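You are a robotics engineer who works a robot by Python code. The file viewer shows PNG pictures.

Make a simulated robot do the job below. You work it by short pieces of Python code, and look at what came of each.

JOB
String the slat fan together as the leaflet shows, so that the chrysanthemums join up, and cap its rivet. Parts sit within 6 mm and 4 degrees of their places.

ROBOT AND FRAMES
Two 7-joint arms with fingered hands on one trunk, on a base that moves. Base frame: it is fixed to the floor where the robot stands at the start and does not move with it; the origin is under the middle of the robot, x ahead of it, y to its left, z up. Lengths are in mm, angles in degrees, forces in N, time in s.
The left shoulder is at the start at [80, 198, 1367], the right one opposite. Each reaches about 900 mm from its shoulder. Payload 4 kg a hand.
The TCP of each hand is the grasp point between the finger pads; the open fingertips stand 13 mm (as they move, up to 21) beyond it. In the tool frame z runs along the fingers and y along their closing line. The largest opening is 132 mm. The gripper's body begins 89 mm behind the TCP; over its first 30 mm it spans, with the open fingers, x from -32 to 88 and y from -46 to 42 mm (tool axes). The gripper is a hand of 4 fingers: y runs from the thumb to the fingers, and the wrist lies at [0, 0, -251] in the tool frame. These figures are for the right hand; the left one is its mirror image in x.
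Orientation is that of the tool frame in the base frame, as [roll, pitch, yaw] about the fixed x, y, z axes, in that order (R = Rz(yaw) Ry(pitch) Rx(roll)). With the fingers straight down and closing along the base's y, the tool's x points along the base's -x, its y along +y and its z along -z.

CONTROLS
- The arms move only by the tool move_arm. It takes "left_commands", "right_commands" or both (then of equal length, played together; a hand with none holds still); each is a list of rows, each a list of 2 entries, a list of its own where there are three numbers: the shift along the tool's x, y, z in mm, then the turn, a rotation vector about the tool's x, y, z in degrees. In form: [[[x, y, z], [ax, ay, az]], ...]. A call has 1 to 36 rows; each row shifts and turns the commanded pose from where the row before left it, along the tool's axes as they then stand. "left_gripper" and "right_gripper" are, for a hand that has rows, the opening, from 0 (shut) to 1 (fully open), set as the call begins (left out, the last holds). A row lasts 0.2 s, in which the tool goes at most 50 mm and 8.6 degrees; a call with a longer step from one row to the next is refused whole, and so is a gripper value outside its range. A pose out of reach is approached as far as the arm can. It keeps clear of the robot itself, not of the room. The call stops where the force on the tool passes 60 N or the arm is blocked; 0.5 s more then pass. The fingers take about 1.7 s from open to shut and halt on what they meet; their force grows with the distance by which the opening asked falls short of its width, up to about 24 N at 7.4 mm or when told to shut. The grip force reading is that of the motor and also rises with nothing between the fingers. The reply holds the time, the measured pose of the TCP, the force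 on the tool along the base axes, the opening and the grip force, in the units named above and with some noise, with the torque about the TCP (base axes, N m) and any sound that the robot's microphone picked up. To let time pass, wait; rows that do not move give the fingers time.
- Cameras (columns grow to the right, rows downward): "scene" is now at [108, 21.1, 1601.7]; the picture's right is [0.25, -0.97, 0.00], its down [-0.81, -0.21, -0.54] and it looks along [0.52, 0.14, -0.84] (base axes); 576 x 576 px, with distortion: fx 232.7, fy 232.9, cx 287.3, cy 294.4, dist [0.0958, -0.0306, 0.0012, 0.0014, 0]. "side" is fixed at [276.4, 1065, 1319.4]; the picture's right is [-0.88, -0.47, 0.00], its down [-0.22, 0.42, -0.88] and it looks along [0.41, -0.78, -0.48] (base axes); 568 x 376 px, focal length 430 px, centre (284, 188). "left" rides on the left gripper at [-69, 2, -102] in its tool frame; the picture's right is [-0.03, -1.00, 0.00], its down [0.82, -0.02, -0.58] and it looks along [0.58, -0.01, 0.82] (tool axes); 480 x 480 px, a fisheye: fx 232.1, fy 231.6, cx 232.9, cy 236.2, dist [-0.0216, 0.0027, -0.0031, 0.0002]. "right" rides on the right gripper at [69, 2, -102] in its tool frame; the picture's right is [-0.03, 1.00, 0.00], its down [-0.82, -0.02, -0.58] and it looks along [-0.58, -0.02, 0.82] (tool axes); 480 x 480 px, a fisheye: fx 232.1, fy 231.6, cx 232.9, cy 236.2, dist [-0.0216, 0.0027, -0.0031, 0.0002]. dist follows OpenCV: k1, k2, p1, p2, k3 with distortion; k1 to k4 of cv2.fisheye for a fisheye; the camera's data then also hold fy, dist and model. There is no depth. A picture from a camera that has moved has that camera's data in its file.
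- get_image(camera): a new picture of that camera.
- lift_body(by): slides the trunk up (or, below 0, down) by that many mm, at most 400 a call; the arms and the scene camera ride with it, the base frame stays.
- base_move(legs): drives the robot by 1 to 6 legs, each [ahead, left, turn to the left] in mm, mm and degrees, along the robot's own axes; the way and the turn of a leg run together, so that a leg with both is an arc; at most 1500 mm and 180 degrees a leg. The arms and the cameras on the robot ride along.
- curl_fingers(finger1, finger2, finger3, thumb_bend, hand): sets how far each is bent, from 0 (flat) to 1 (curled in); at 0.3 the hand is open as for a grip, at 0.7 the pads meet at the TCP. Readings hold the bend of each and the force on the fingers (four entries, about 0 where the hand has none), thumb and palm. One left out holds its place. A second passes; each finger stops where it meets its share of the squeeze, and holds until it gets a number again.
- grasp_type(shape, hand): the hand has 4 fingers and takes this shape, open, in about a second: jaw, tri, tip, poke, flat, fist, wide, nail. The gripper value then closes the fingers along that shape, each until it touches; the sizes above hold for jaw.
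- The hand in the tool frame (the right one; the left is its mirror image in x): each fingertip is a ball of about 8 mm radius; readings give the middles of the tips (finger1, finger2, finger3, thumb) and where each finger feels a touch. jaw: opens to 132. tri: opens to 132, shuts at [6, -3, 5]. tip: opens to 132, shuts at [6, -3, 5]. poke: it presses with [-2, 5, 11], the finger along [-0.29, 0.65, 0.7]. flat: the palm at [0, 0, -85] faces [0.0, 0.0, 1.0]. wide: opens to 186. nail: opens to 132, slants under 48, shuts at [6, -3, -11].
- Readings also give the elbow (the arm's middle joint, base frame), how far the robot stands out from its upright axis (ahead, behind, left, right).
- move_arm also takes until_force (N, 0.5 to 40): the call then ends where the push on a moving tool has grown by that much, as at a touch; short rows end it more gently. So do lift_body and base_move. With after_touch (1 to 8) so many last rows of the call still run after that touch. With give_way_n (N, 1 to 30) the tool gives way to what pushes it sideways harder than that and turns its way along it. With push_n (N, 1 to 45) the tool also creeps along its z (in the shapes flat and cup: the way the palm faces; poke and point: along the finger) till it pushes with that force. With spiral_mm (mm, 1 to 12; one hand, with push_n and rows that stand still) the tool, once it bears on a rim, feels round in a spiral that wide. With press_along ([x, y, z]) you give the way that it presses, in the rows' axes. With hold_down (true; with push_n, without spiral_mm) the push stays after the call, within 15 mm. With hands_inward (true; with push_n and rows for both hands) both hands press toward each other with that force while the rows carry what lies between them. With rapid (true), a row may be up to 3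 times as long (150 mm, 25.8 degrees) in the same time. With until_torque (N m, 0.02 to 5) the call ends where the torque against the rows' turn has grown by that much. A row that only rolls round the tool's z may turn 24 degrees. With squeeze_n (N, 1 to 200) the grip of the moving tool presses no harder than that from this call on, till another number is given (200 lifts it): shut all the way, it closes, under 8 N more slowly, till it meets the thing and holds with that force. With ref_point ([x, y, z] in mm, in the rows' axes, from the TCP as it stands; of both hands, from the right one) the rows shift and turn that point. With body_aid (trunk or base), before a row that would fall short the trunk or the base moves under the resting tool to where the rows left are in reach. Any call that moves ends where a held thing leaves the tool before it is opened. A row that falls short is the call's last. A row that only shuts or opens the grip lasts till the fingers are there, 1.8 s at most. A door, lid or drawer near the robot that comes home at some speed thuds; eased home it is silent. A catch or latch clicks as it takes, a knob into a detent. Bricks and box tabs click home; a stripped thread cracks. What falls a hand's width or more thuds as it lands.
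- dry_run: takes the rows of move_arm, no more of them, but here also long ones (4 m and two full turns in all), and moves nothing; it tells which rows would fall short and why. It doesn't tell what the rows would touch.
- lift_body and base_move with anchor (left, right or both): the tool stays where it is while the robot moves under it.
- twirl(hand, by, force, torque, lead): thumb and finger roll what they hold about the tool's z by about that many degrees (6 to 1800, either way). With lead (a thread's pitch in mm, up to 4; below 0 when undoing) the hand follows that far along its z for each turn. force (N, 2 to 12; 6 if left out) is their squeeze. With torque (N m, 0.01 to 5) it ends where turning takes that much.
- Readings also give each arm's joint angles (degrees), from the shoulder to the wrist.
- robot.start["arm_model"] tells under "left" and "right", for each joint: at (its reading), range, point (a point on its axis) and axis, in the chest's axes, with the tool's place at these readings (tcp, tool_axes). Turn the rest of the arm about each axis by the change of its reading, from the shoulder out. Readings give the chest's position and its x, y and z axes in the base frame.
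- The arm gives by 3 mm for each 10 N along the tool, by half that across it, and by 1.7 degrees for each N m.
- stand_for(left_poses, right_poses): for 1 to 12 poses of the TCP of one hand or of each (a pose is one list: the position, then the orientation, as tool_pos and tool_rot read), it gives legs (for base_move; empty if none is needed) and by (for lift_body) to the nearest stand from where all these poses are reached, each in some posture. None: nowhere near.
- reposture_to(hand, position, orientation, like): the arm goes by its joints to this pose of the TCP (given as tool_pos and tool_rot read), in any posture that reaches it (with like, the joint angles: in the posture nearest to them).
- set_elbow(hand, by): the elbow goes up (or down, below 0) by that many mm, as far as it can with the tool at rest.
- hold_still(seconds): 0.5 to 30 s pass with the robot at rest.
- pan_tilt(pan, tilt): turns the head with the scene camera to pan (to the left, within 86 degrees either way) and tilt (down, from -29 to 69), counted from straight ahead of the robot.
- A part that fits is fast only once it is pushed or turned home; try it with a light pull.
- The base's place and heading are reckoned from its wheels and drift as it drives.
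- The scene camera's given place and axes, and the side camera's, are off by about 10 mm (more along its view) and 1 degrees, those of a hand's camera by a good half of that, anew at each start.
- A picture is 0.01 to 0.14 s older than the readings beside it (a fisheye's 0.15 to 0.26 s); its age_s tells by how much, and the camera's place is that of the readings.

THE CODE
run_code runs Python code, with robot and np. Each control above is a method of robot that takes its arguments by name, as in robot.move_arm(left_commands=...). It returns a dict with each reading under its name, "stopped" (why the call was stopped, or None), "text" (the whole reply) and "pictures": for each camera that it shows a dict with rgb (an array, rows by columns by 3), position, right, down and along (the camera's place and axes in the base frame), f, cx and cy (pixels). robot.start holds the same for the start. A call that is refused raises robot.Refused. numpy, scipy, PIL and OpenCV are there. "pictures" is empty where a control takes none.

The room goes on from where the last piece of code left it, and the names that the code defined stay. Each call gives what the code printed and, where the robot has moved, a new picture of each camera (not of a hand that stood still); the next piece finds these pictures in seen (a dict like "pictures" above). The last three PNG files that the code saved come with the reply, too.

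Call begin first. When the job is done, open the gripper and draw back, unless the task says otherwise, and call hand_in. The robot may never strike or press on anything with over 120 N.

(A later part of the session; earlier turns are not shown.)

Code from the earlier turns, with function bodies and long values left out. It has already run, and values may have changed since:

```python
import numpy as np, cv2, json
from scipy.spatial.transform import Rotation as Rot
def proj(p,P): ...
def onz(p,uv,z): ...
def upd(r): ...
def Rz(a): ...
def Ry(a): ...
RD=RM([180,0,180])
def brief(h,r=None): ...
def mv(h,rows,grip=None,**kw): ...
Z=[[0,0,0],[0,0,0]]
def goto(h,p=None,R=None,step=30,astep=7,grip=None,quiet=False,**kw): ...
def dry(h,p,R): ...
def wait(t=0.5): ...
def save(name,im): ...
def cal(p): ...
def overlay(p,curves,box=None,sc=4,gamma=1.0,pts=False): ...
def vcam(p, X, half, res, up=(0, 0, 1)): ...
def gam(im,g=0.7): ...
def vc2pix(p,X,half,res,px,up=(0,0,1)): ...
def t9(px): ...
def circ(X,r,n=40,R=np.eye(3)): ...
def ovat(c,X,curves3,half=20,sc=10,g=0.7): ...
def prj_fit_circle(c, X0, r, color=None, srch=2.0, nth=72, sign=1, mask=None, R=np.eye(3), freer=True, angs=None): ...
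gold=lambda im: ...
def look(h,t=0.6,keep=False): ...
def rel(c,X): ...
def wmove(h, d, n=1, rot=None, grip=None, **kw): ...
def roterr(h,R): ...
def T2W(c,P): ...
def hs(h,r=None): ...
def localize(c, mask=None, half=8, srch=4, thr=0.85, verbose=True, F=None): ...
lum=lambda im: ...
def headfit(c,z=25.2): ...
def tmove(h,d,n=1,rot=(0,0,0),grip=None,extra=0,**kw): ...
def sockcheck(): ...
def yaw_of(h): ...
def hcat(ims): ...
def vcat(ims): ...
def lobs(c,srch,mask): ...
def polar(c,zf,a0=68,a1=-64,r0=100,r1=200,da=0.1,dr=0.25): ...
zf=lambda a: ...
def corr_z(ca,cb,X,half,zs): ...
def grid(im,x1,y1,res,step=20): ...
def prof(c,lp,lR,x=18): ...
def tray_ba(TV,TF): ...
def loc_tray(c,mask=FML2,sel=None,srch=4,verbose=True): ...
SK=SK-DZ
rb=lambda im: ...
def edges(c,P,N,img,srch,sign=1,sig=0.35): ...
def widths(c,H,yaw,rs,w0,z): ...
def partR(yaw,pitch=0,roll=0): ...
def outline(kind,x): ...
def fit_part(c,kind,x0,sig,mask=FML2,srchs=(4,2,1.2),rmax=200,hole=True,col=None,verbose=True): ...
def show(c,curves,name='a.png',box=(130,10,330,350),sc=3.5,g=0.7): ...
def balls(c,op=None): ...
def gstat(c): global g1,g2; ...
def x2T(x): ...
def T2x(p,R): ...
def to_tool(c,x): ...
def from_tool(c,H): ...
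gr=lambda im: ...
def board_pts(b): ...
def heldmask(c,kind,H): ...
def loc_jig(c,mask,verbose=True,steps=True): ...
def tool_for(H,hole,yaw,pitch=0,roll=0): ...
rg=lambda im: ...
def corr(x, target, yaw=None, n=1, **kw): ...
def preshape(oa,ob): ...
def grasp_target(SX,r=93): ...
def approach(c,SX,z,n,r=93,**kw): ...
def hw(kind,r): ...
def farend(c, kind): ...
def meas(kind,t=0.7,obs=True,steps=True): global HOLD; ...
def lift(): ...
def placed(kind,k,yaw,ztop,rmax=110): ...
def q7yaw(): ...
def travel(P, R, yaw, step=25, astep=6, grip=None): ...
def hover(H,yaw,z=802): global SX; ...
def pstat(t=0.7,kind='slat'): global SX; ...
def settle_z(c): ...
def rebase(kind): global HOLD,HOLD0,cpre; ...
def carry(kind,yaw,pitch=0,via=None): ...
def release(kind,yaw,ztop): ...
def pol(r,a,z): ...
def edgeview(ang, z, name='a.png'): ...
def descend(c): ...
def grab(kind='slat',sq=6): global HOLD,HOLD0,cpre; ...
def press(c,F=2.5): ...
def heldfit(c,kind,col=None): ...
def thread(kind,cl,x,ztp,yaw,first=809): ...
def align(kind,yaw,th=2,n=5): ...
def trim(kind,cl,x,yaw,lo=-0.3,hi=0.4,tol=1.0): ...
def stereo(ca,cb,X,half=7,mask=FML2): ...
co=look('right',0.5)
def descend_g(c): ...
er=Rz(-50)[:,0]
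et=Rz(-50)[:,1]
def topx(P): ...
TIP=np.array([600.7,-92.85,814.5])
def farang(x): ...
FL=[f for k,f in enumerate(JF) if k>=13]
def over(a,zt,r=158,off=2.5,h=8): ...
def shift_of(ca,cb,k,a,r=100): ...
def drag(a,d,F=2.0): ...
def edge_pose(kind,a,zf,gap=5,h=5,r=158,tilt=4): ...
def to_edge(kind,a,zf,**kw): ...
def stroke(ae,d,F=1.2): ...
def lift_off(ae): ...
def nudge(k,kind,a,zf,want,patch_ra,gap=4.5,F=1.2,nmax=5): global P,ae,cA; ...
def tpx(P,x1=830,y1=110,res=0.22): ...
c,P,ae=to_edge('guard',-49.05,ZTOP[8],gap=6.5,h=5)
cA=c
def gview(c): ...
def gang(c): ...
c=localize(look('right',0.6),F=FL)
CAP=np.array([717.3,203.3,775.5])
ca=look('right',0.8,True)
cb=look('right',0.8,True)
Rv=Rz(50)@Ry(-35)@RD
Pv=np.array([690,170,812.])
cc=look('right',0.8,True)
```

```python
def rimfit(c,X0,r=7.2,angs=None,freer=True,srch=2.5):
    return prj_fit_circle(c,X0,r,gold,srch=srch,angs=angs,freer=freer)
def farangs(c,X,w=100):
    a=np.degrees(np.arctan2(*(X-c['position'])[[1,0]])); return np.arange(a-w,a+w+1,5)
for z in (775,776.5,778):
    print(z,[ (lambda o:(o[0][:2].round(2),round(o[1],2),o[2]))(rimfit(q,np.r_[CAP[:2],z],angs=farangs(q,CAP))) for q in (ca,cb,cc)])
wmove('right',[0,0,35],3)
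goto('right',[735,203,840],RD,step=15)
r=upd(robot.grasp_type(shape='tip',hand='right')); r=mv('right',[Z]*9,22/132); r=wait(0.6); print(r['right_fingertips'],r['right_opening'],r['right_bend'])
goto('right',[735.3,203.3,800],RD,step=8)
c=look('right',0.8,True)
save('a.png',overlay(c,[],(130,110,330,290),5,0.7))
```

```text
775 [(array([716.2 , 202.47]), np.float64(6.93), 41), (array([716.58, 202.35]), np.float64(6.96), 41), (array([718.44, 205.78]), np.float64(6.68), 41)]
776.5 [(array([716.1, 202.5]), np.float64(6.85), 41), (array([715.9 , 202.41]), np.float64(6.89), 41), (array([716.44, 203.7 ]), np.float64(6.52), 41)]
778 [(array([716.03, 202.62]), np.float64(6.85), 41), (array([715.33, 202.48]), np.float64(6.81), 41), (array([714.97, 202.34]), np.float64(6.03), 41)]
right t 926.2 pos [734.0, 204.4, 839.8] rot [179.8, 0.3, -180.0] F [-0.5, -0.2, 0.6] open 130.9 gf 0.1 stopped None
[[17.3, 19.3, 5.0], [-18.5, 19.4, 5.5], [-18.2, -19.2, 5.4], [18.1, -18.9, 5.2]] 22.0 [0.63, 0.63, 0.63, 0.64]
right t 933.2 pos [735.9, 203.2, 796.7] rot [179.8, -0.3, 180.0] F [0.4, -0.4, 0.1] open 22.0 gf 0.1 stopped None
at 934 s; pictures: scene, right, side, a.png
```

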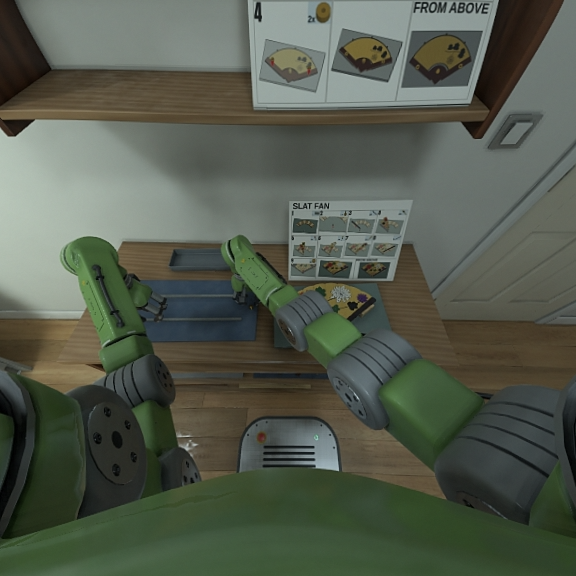

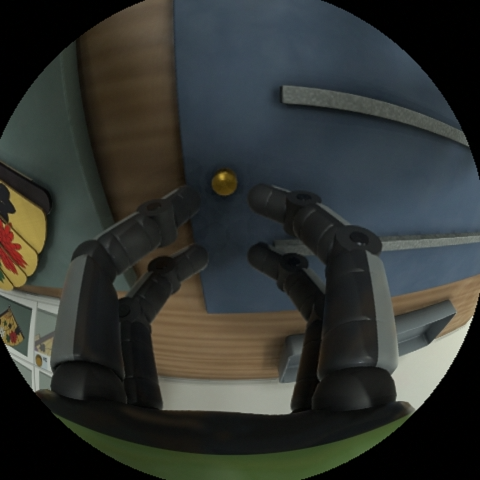

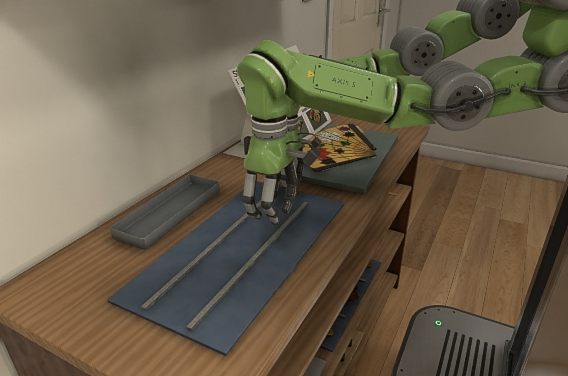

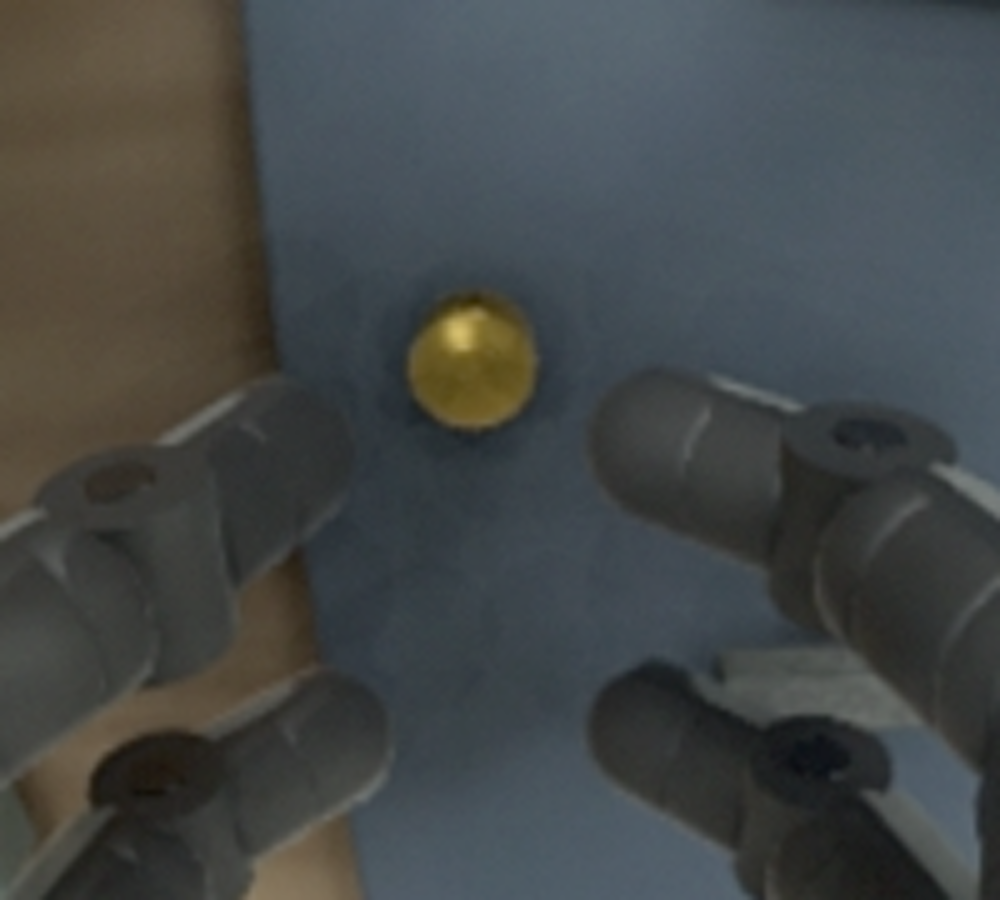

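```python
ZR=777.0
def caprel(c,z=ZR,X0=None):
    X0=np.r_[CAP[:2],z] if X0 is None else X0
    X,r_,n,m=rimfit(c,X0,6.9,angs=farangs(c,X0,115))
    t=c['tR'].T@(X-c['tp']); return X,r_,t
X,r_,t=caprel(c); print(X,r_,t); CAP=X
for uv in ((273.5,240),(273.5,248),(290,240)): print(onz(c,np.array(uv,float),776.4))
def sph(c,Cn,r=8):
    d=Cn-c['position']; d/=np.linalg.norm(d); ex=np.cross(d,[0,0,1.]); ex/=np.linalg.norm(ex); return circ(Cn,r,40,np.c_[ex,np.cross(d,ex),d])
tp_=c['st']['right_fingertips']; print(tp_)
save('a.png',overlay(c,[proj(c,sph(c,T2W(c,q))) for q in tp_]+[proj(c,circ(X,r_))],(170,150,290,280),8,0.55))
```

```text
[714.48 202.77 777.  ] 6.8322887692232115 [21.42 -0.5  19.91]
[[753.95 232.42 776.4 ]]
[[760.45 232.89 776.4 ]]
[[754.39 243.38 776.4 ]]
[[17.3, 19.3, 5.0], [-18.5, 19.4, 5.5], [-18.2, -19.2, 5.4], [18.1, -18.9, 5.2]]
at 934 s; pictures: a.png
```

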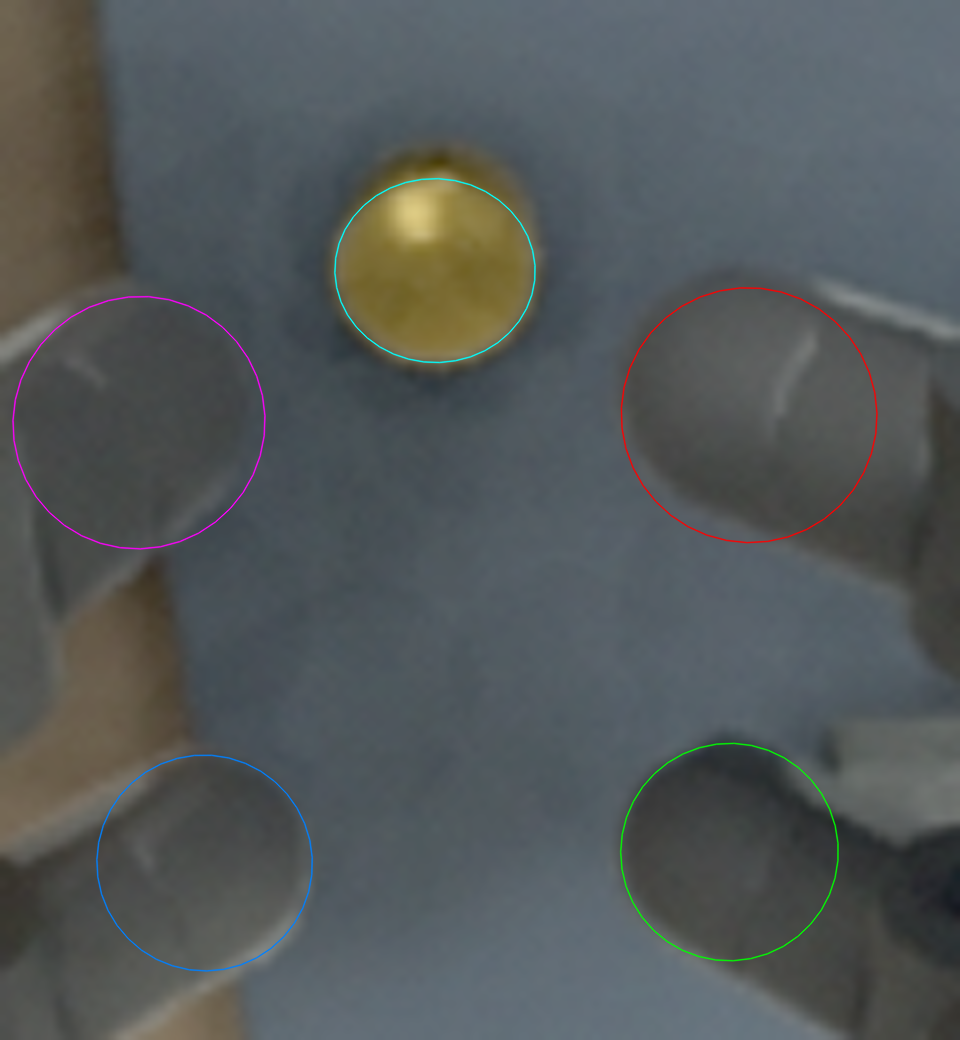

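```python
RC=Rz(-15)@RD; GP=np.array([17.8,-0.3,0])
def to_cap(c,X,z,n,g=1.0,**kw):
    P=X-RC@GP; d=(P-c['tp'])*g; d[2]=z-c['tp'][2]; e=Rot.from_matrix(RC@c['tR'].T).as_rotvec(degrees=True)
    return wmove('right',d,n,rot=e if np.abs(e).max()>0.5 else None,**kw)
def cstat(t=0.8):
    global CAP
    c=look('right',t); X,r_,tt=caprel(c); CAP=X; hs('right'); print('    cap',X,round(r_,2),'rel',tt); c['rel']=tt; return c
P=CAP-RC@GP; goto('right',[P[0],P[1],797],RC,step=3,astep=4); c=cstat()
to_cap(c,CAP,791,3); c=cstat()
if np.abs(c['rel'][:2]-GP[:2]).max()>0.8: to_cap(c,CAP,790,2,0.8); c=cstat()
to_cap(c,CAP,785.5,4,0.8,until_force=2.5); c=cstat()
save('a.png',overlay(c,[proj(c,sph(c,T2W(c,q))) for q in c['st']['right_fingertips']]+[proj(c,circ(CAP,6.9))],(170,150,290,280),8,0.55))
```

```text
right t 935.2 pos [731.4, 199.8, 799.7] rot [-180.0, 0.0, 164.9] F [-0.2, 0.3, 0.0] open 22.0 gf 0.2 stopped None
right pos [731.4, 199.7, 799.7] rot [-179.9, 0.0, 165.0] F [-0.2, -0.22, 0.15] open 22.0 ff [0.0, 0.0, 0.1, 0.0, 0.0, 0.0] stop None
    cap [714.36 204.35 777.  ] 6.96 rel [17.66  0.12 22.7 ]
right pos [732.8, 198.8, 789.3] rot [-179.9, 0.0, 165.0] F [-0.01, 0.02, -0.37] open 22.0 ff [0.1, 0.0, 0.0, 0.0, 0.0, 0.1] stop None
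    cap [715.89 203.47 777.  ] 6.89 rel [17.54  0.16 12.3 ]
right pos [732.5, 199.4, 787.5] rot [-179.9, 0.0, 165.0] F [0.05, -0.1, -0.06] open 22.0 ff [0.0, 0.0, 0.0, 0.1, 0.0, 0.0] stop None
    cap [716.1  202.87 777.  ] 6.94 rel [16.74 -0.87 10.5 ]
at 940 s; pictures: scene, right, side, a.png
```

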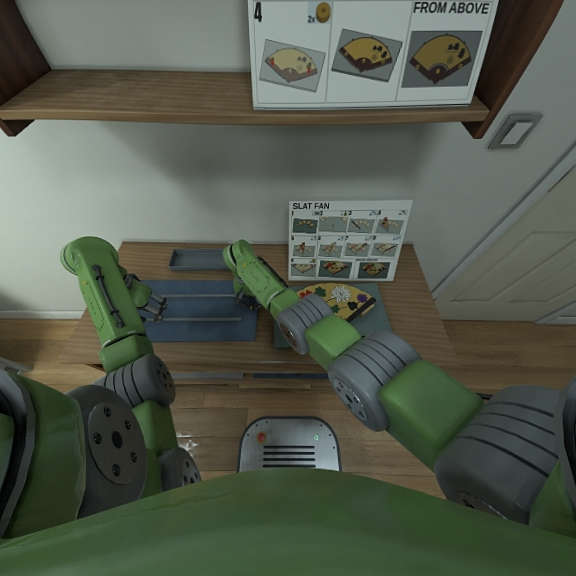

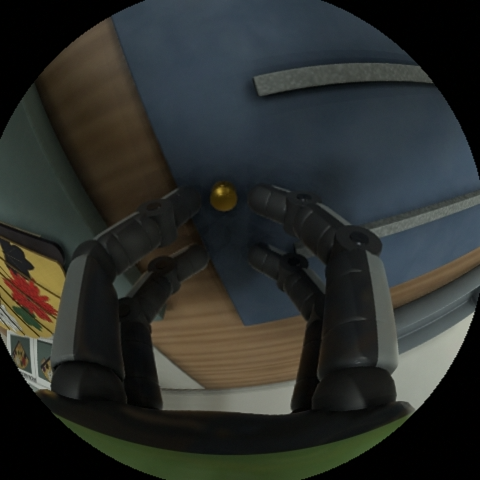

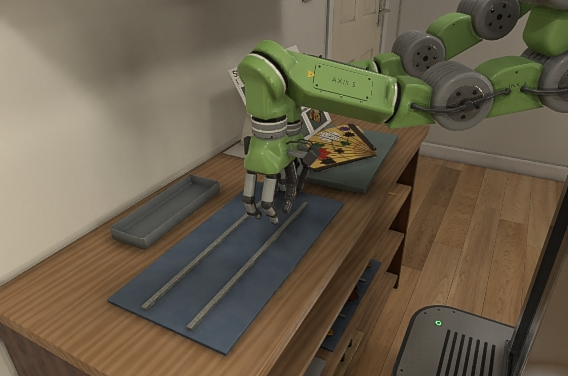

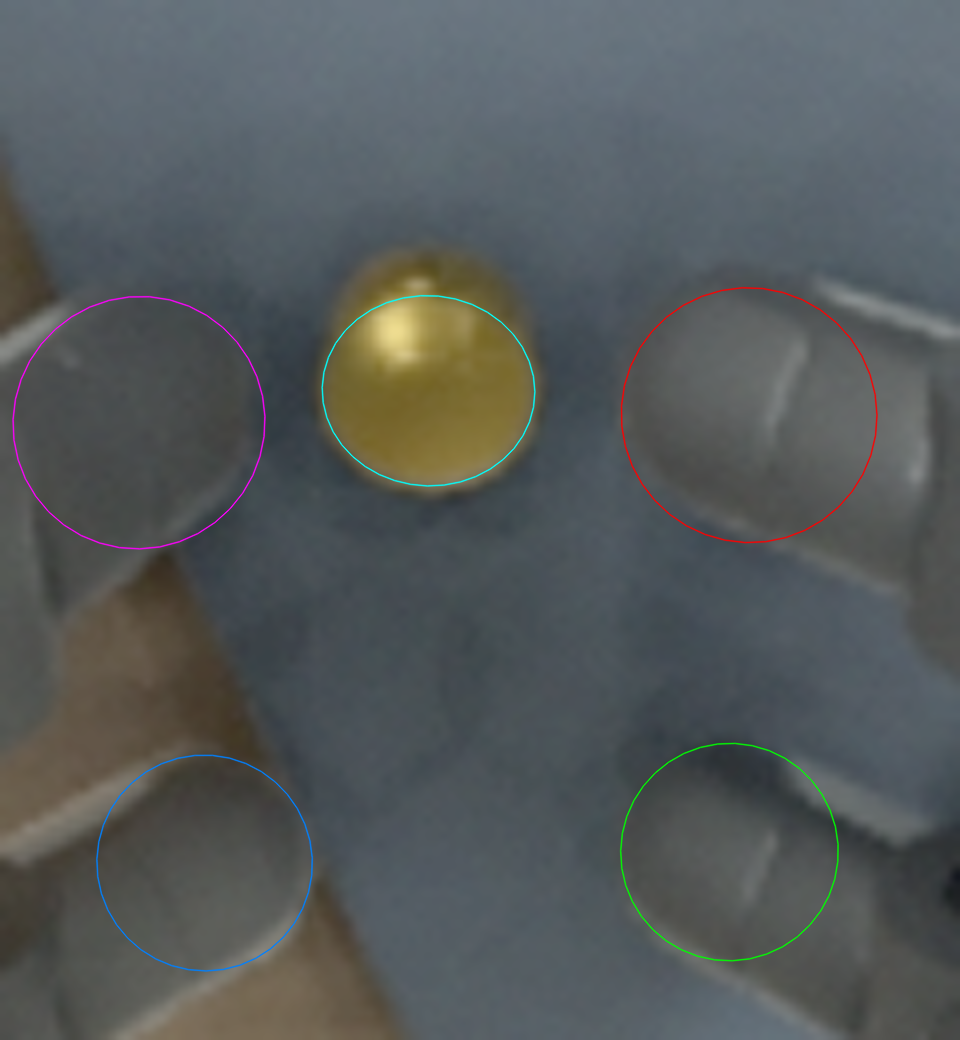

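```python
to_cap(c,CAP,783.5,4,0.9,until_force=2.5); c=cstat()
for i in range(4):
    if c['st']['right_mean force'][2]>1.5: break
    tmove('right',[0,0,1.1],1); c=cstat()
def cshow(c,X,name='a.png'):
    save(name,overlay(c,[proj(c,sph(c,T2W(c,q))) for q in c['st']['right_fingertips']]+[proj(c,circ(X,6.9))],(170,150,290,280),8,0.55))
print(c['st']['right_fingertips']); cshow(c,CAP)
```

```text
right pos [732.6, 199.0, 781.5] rot [-179.9, 0.0, 165.0] F [0.17, -0.06, 0.08] open 22.0 ff [0.1, 0.2, 0.0, 0.1, 0.2, 0.1] stop None
    cap [714.49 203.7  777.  ] 6.85 rel [18.71 -0.14  4.5 ]
right pos [732.3, 199.2, 781.4] rot [-179.9, 0.0, 165.0] F [0.15, -0.5, 2.29] open 21.5 ff [0.9, 0.6, 0.0, 0.0, 1.0, 0.0] stop None
    right_touch: [[18.2, 17.8, 13.3], [-19.1, 17.7, 14.1], -, [17.6, -21.1, 14.1]]
    cap [714.5  203.68 777.  ] 6.86 rel [18.35 -0.27  4.4 ]
[[17.3, 19.3, 5.0], [-18.5, 19.4, 5.5], [-18.2, -19.2, 5.4], [18.1, -18.9, 5.2]]
at 943 s; pictures: scene, right, side, a.png
```

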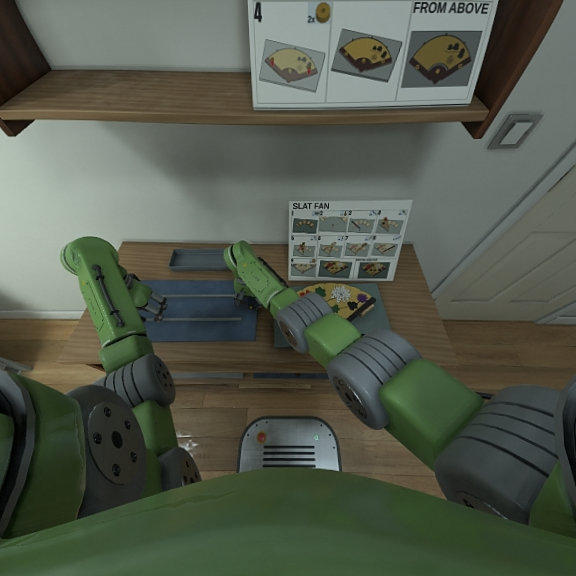

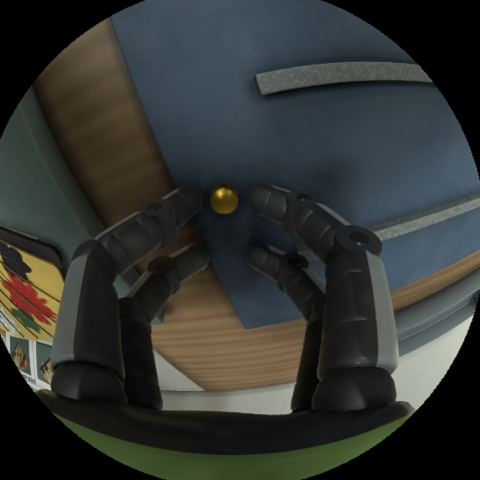

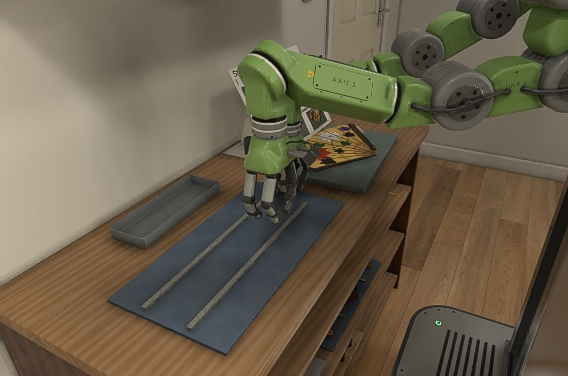

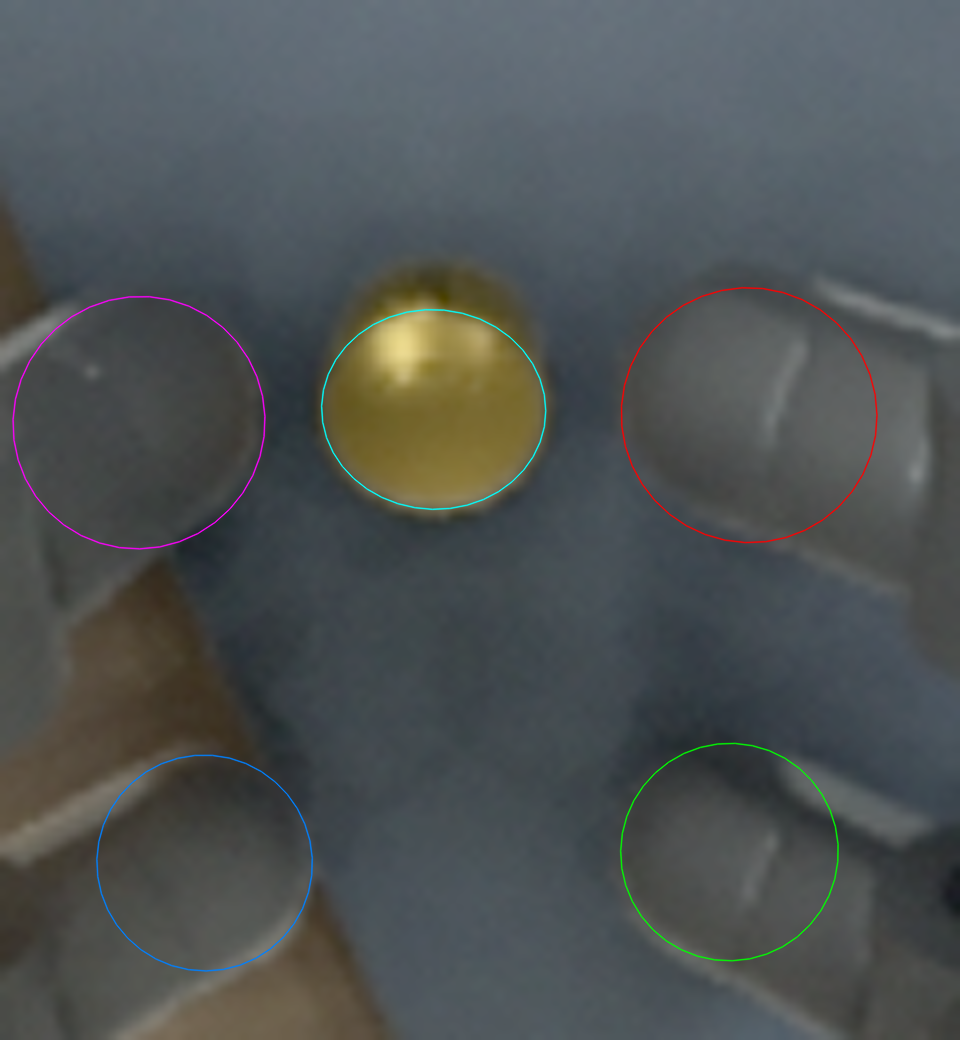

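```python
cpre_cap=c
r=mv('right',[Z]*8,0,squeeze_n=5); c=cstat(0.6); print(c['st']['right_fingertips']); cshow(c,CAP)
```

```text
right pos [732.7, 197.8, 782.3] rot [-179.6, -0.1, 164.6] F [0.06, -3.64, 2.97] open 11.1 ff [4.2, 0.1, 3.7, 0.1, 4.7, 0.0] stop None
    right_touch: [[18.9, 7.3, 6.3], -, [-13.7, -15.6, 13.8], [17.7, -8.8, 6.7]]
    cap [717.85 202.27 777.  ] 5.87 rel [15.49  0.4   5.32]
[[18.2, 12.8, 4.5], [-17.5, 1.3, 1.4], [-18.1, -16.0, 5.2], [18.0, -12.2, 4.8]]
at 946 s; pictures: scene, right, side, a.png
```

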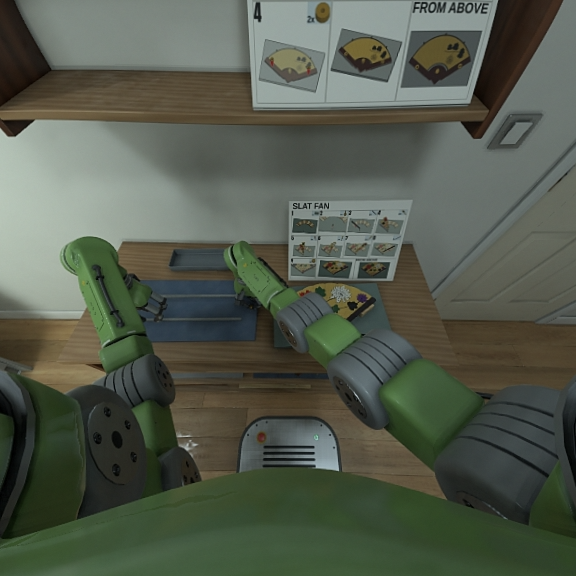

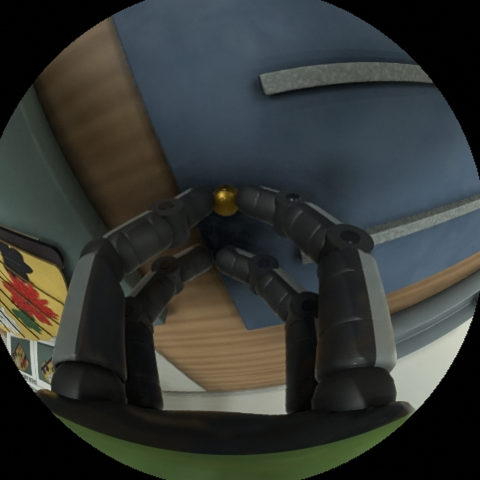

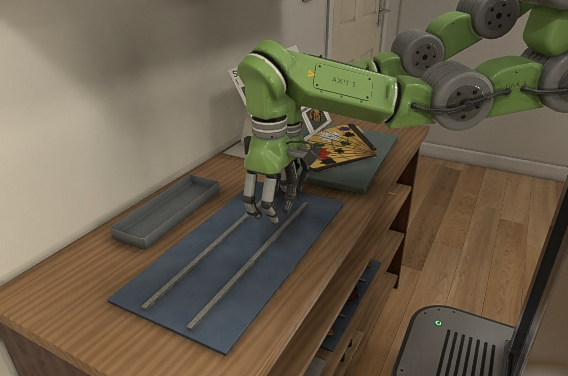

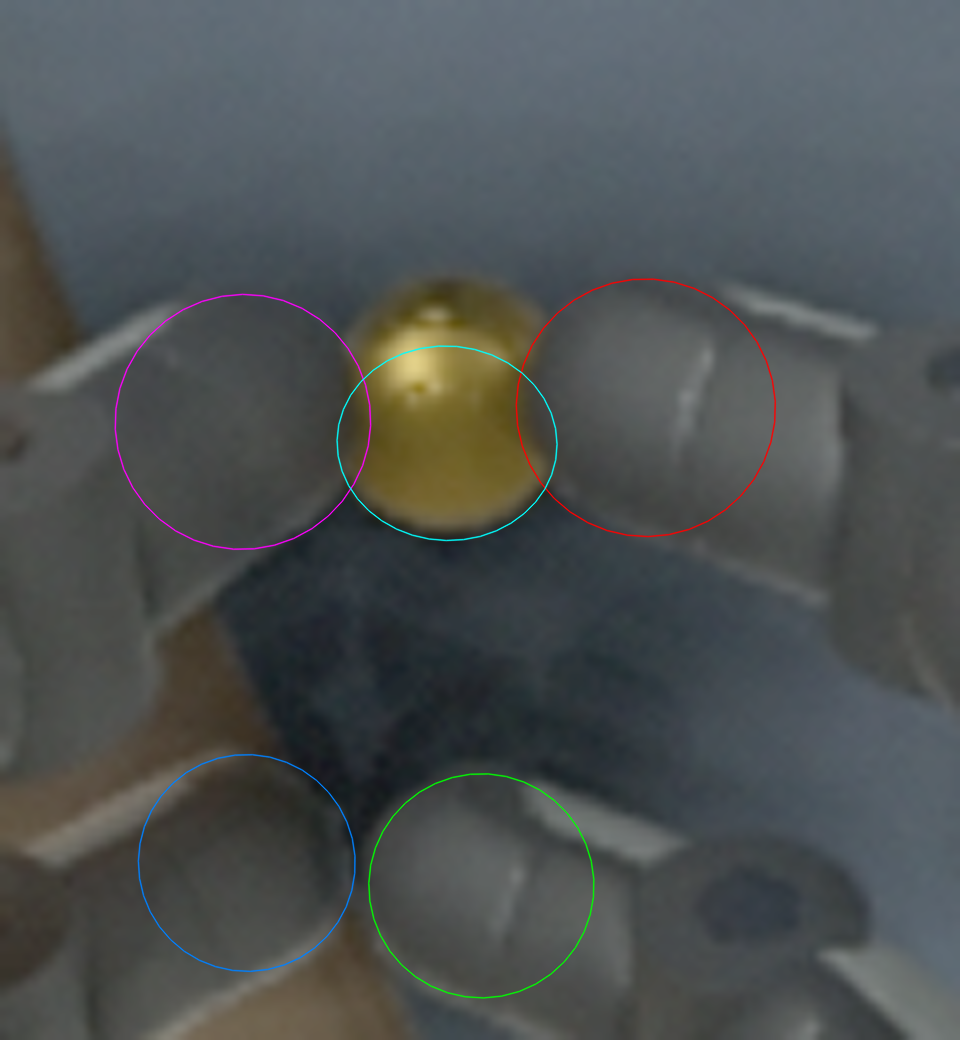

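```python
cg=c
def ccrop(c,sc=8): return overlay(c,[],(200,170,252,230),sc,0.6)
mv('right',[[[0,0,-1.5],[0,0,0]]]*4); ims=[ccrop(cpre_cap),ccrop(cg)]
for i in range(2):
    c=look('right',1.0); hs('right'); ims.append(ccrop(c))
save('a.png',hcat(ims)); print(c['st']['right_fingertips'])
```

```text
right pos [733.4, 199.1, 787.6] rot [-179.8, -0.1, 164.9] F [0.07, -0.12, -0.29] open 9.9 ff [2.3, 0.0, 0.0, 0.0, 2.3, 0.0] stop None
    right_touch: [[18.3, 7.4, 6.1], -, -, [16.9, -6.7, 6.5]]
right pos [733.4, 199.1, 787.6] rot [-179.8, -0.1, 164.9] F [-0.03, 0.14, -0.07] open 9.9 ff [2.3, 0.0, 0.1, 0.1, 2.2, 0.0] stop None
    right_touch: [[17.8, 7.6, 6.0], -, -, [16.4, -6.3, 5.7]]
[[18.5, 12.8, 5.1], [-18.1, 3.0, 4.1], [-17.7, -11.6, 4.2], [18.0, -12.7, 5.1]]
at 949 s; pictures: scene, right, side, a.png
```

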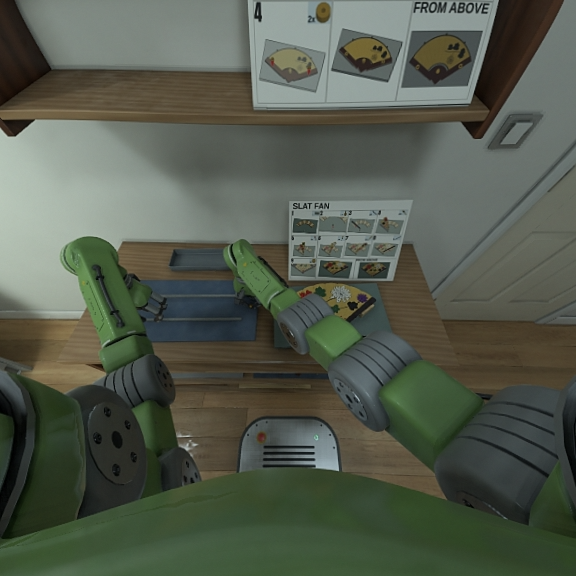

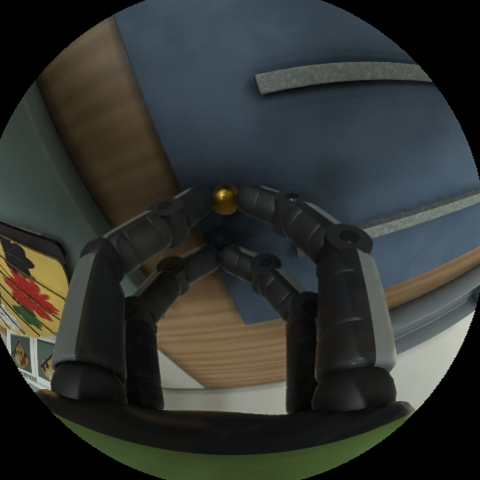

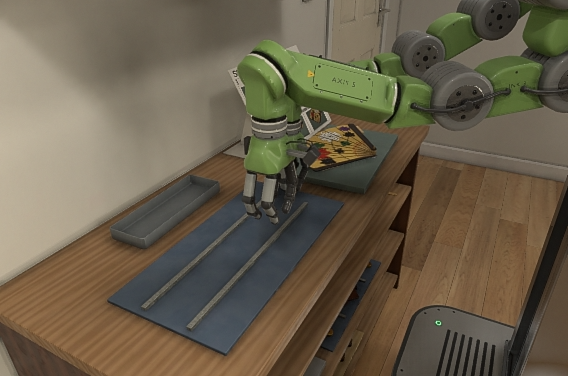

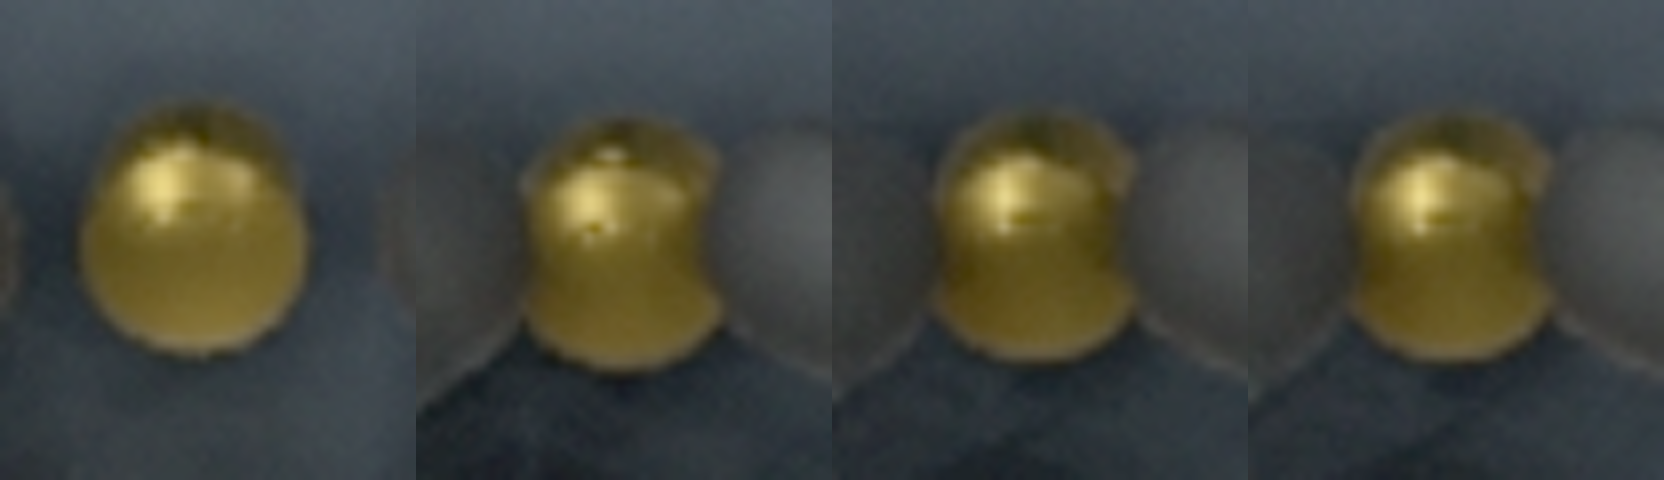

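```python
def capedges(c):
    # rows of the cap's near-bottom edge and far rim in the picture, and its middle column
    g=gold(c['rgb'].astype(np.float32)); G=cv2.resize(g[175:225,205:247],None,fx=10,fy=10,interpolation=cv2.INTER_CUBIC)
    m=G>0.45*np.percentile(G,97); ys,xs=np.nonzero(m); xm=int(xs.mean())
    col=cv2.GaussianBlur(G[:,xm-25:xm+25].mean(1)[:,None],(0,0),4)[:,0]; d=np.gradient(col)
    y1=np.argmin(d[250:])+250; lo=np.median(col[:50]); y0=np.argmax(col>lo+0.25*(col.max()-lo))
    row=G[y1-35:y1-20].mean(0); mm=row>0.5*row.max(); xc=np.nonzero(mm)[0].mean()
    return np.array([175+(y0+0.5)/10-0.5,175+(y1+0.5)/10-0.5,205+(xc+0.5)/10-0.5])
print('pre',capedges(cpre_cap),'grip',capedges(cg),'lift',capedges(c))
for i in range(3):
    c=look('right',2.5); print(capedges(c),c['st']['right_finger forces'],c['st']['right_opening'])
```

```text
pre [184.15 213.05 224.05] grip [185.35 214.95 225.45] lift [185.15 214.05 225.  ]
[185.45 214.05 225.15] [2.2, 0.0, 0.0, 0.0, 2.2, 0.0] 9.9
[185.25 214.15 225.1 ] [2.3, 0.1, 0.0, 0.0, 2.1, 0.1] 9.9
[185.45 213.95 225.1 ] [2.3, 0.0, 0.1, 0.1, 2.2, 0.1] 9.9
at 957 s; pictures: scene, side
```

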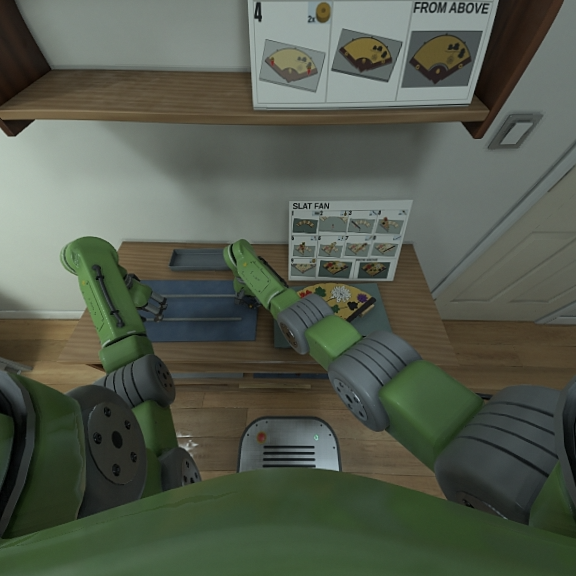

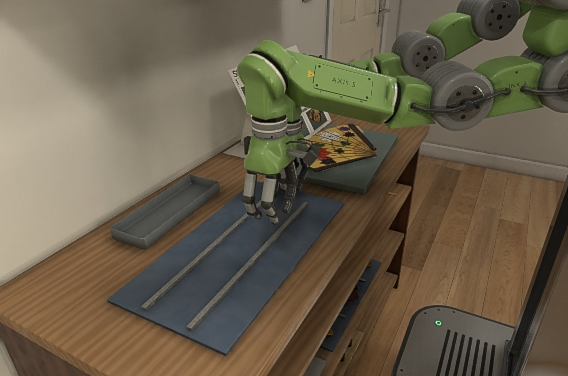

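```python
CH=np.array([17.3,0.3,5.7]); HC=9.5   # rim centre in the tool frame, height of the cap
goto('right',[733,199,845],RC,step=6); print(capedges(look('right',0.5)))
Ph=TIP+[0,0,24]-RC@(CH+[0,0,HC]); print(Ph, dry('right',Ph,RC))
goto('right',[Ph[0],Ph[1],Ph[2]],RC,step=12); c=look('right',0.8); hs('right'); print(capedges(c))
phi=-55; RL=Rz(phi+180)@Ry(27)@RD; PL=np.r_[SK[:2]-130*Rz(phi)[:2,0],852]
print(PL,dry('left',[560,200,880],RL)); 
c=localize(c,F=FL); ch=c
save('a.png',overlay(c,[proj(c,circ(T2W(c,CH),6.9)),proj(c,circ(T2W(c,CH+[0,0,HC]),6.6)),proj(c,[TIP]),proj(c,circ(np.r_[TIP[:2],806.3],8))],(175,130,275,240),9,0.6))
```

```text
right t 958.9 pos [732.4, 200.0, 845.2] rot [-179.9, -0.1, 164.9] F [-0.1, -0.9, -0.1] open 9.9 gf 3.0 stopped None
[184.25 214.05 225.1 ]
[617.33 -97.62 853.7 ] every row is in reach
right fingertips at the last pose, as now bent (base frame): [[605.0, -82.0, 846.0], [637.0, -101.0, 847.0], [633.0, -115.0, 847.0], [598.0, -107.0, 846.0]]
right t 965.4 pos [616.2, -98.2, 851.7] rot [179.8, 0.1, 164.9] F [0.5, 0.4, -0.7] open 9.9 gf 2.9 stopped None
right pos [616.2, -98.1, 851.7] rot [179.8, 0.1, 164.9] F [-0.28, 0.07, -0.19] open 9.8 ff [2.7, 0.0, 0.0, 0.0, 2.4, 0.0] stop None
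    right_touch: [[18.8, 7.3, 5.2], -, -, [16.6, -7.5, 7.0]]
[185.55 199.55 226.75]
[526.39  13.71 852.  ] every row is in reach
left fingertips at the last pose, as now bent (base frame): [[536.0, 201.0, 864.0], [553.0, 174.0, 880.0], [586.0, 197.0, 880.0], [568.0, 223.0, 864.0]]
loc n 12 d [ 1.23  0.12 -0.24 -0.03  0.    0.02] med 0.052208931995437524
at 966 s; pictures: scene, right, side, a.png
```

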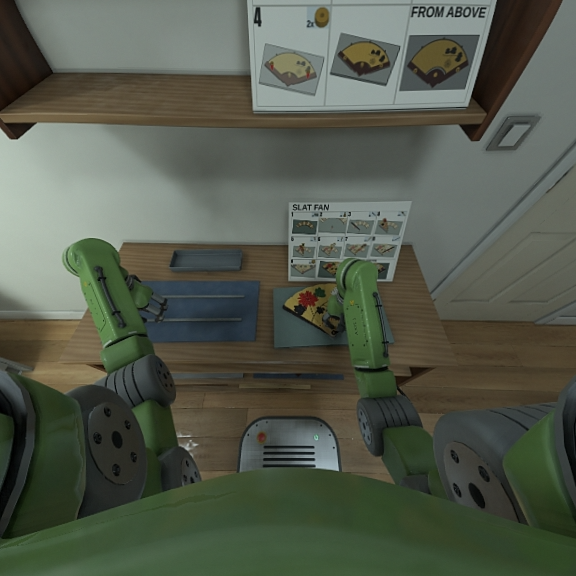

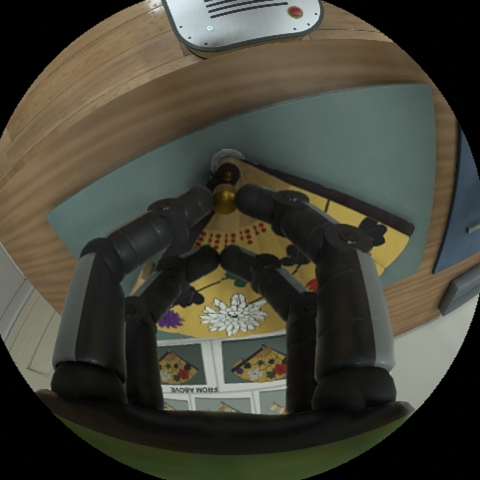

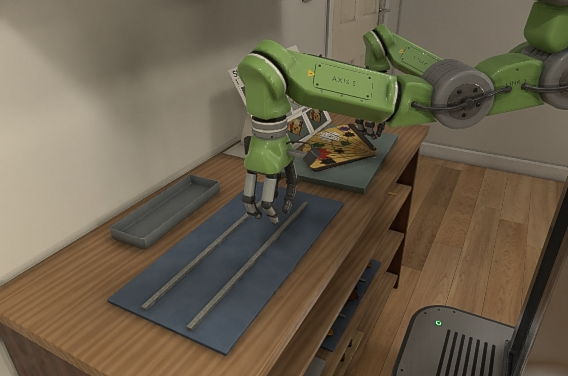

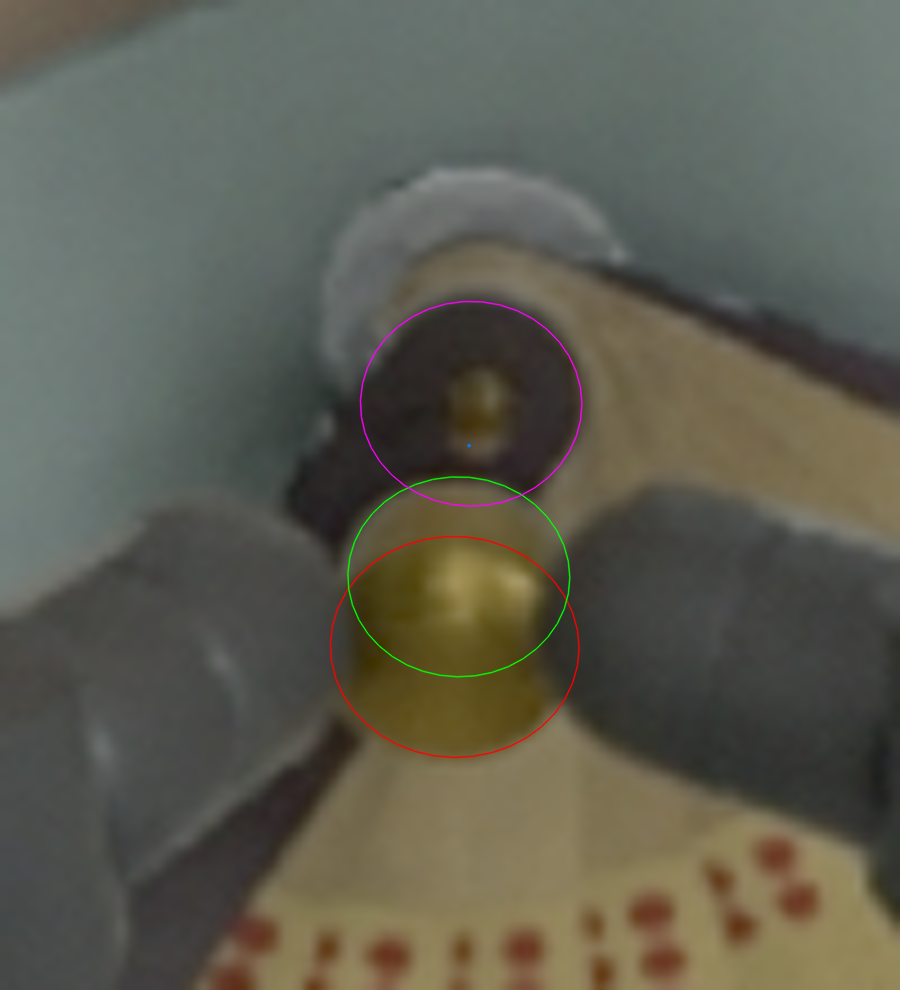

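```python
TIP=np.array([600.87,-92.2,814.5])
travel([560,200,885],RL,phi+180,step=30,astep=6,grip=0.6)
print(dry('left',PL+[0,0,10],RL))
goto('left',PL+[-5,15,12],RL,step=15)
co=look('left',0.8); print(co['position'],co['st']['left_fingertips'])
c=localize(look('right',0.5),F=FL)
def capcurves(c): return [circ(T2W(c,CH),6.9),circ(T2W(c,CH+[0,0,HC]),6.6),[TIP],circ(np.r_[TIP[:2],806.3],8)]
X=TIP+[0,0,12]
save('a.png',hcat([ovat(co,X,[],35,10,0.6),ovat(co,X,capcurves(c),35,10,0.6)]))
```

```text
stopped in row 6 (left hand): the arm was blocked (arm near the robot's body); the commanded pose is now the measured one
Traceback (most recent call last):
  File "code142", line 2, in <module>
    travel([560,200,885],RL,phi+180,step=30,astep=6,grip=0.6)
    ~~~~~~^^^^^^^^^^^^^^^^^^^^^^^^^^^^^^^^^^^^^^^^^^^^^^^^^^^
  File "code66", line 18, in travel
    if r['stopped']: print(r['stopped']); raise Exception('stopped')
                                          ^^^^^^^^^^^^^^^^^^^^^^^^^^
Exception: stopped
at 968 s; pictures: scene, left, side
```

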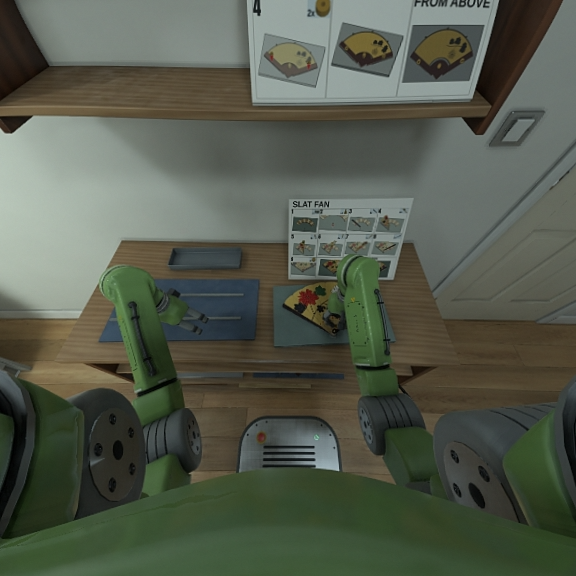

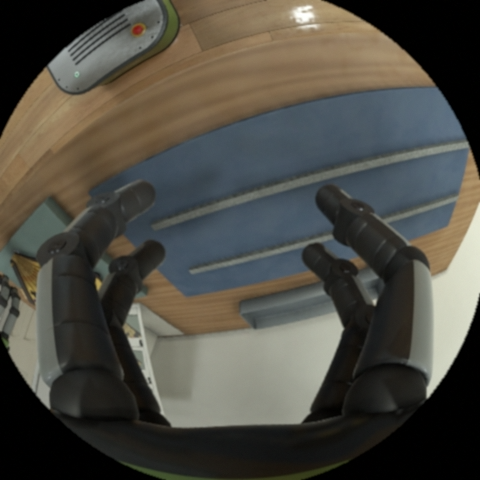

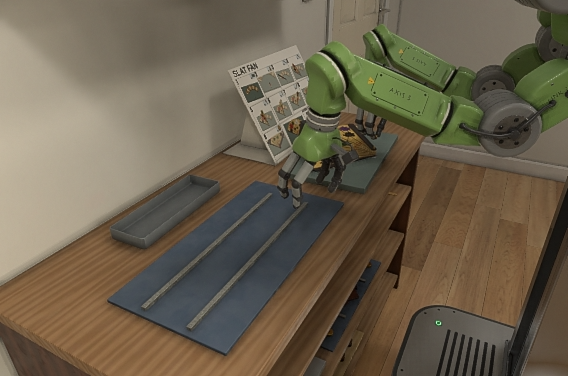

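```python
brief('left'); hs('left')
travel([640,420,900],Rz(180)@RD,180,step=20,astep=5)
c=localize(look('right',1.0),F=FL); hs('right')
def capcurves(c): return [circ(T2W(c,CH),6.9),circ(T2W(c,CH+[0,0,HC]),6.6),[TIP],circ(np.r_[TIP[:2],806.3],8)]
def capim(c,ov=True): return overlay(c,[proj(c,q) for q in capcurves(c)] if ov else [],(190,145,265,230),8,0.55)
print('cap bottom - tip',T2W(c,CH+[0,0,HC])-TIP)
save('a.png',hcat([capim(c,False),capim(c)]))
```

```text
left t 968.2 pos [597.9, 367.3, 892.6] rot [-179.6, -10.8, -21.9] F [-0.5, -0.3, 0.0] open 79.4 gf 0.0 stopped stopped in row 6 (left hand): the arm was blocked (arm near the robot's body); the commanded pose is now the measured one
left pos [597.9, 367.3, 892.6] rot [-179.6, -10.8, -21.9] F [-0.5, -0.3, 0.0] open 79.4 ff [0.1, 0.0, 0.1, 0.1, 0.1, 0.0] stop stopped in row 6 (left hand): the arm was blocked (arm near the robot's body); the commanded pose is now the measured one
left t 969.7 pos [640.2, 420.1, 901.0] rot [179.9, 0.0, 0.0] F [-0.8, 0.9, -0.2] open 79.4 gf 0.0 stopped None
   q [23.1, -18.8, 82.0, 44.9, 52.6, -138.1, -60.7]
loc n 11 d [ 1.69 -1.15 -1.35 -0.02  0.01  0.01] med 0.04547643247806832
right pos [615.2, -96.8, 853.0] rot [179.8, 0.1, 164.9] F [0.0, 0.28, 0.01] open 9.8 ff [2.6, 0.0, 0.0, 0.0, 2.4, 0.1] stop None
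    right_touch: [[17.7, 7.5, 6.3], -, -, [17.3, -7.3, 6.9]]
cap bottom - tip [-0.57 -0.92 21.92]
at 971 s; pictures: scene, left, side, a.png
```

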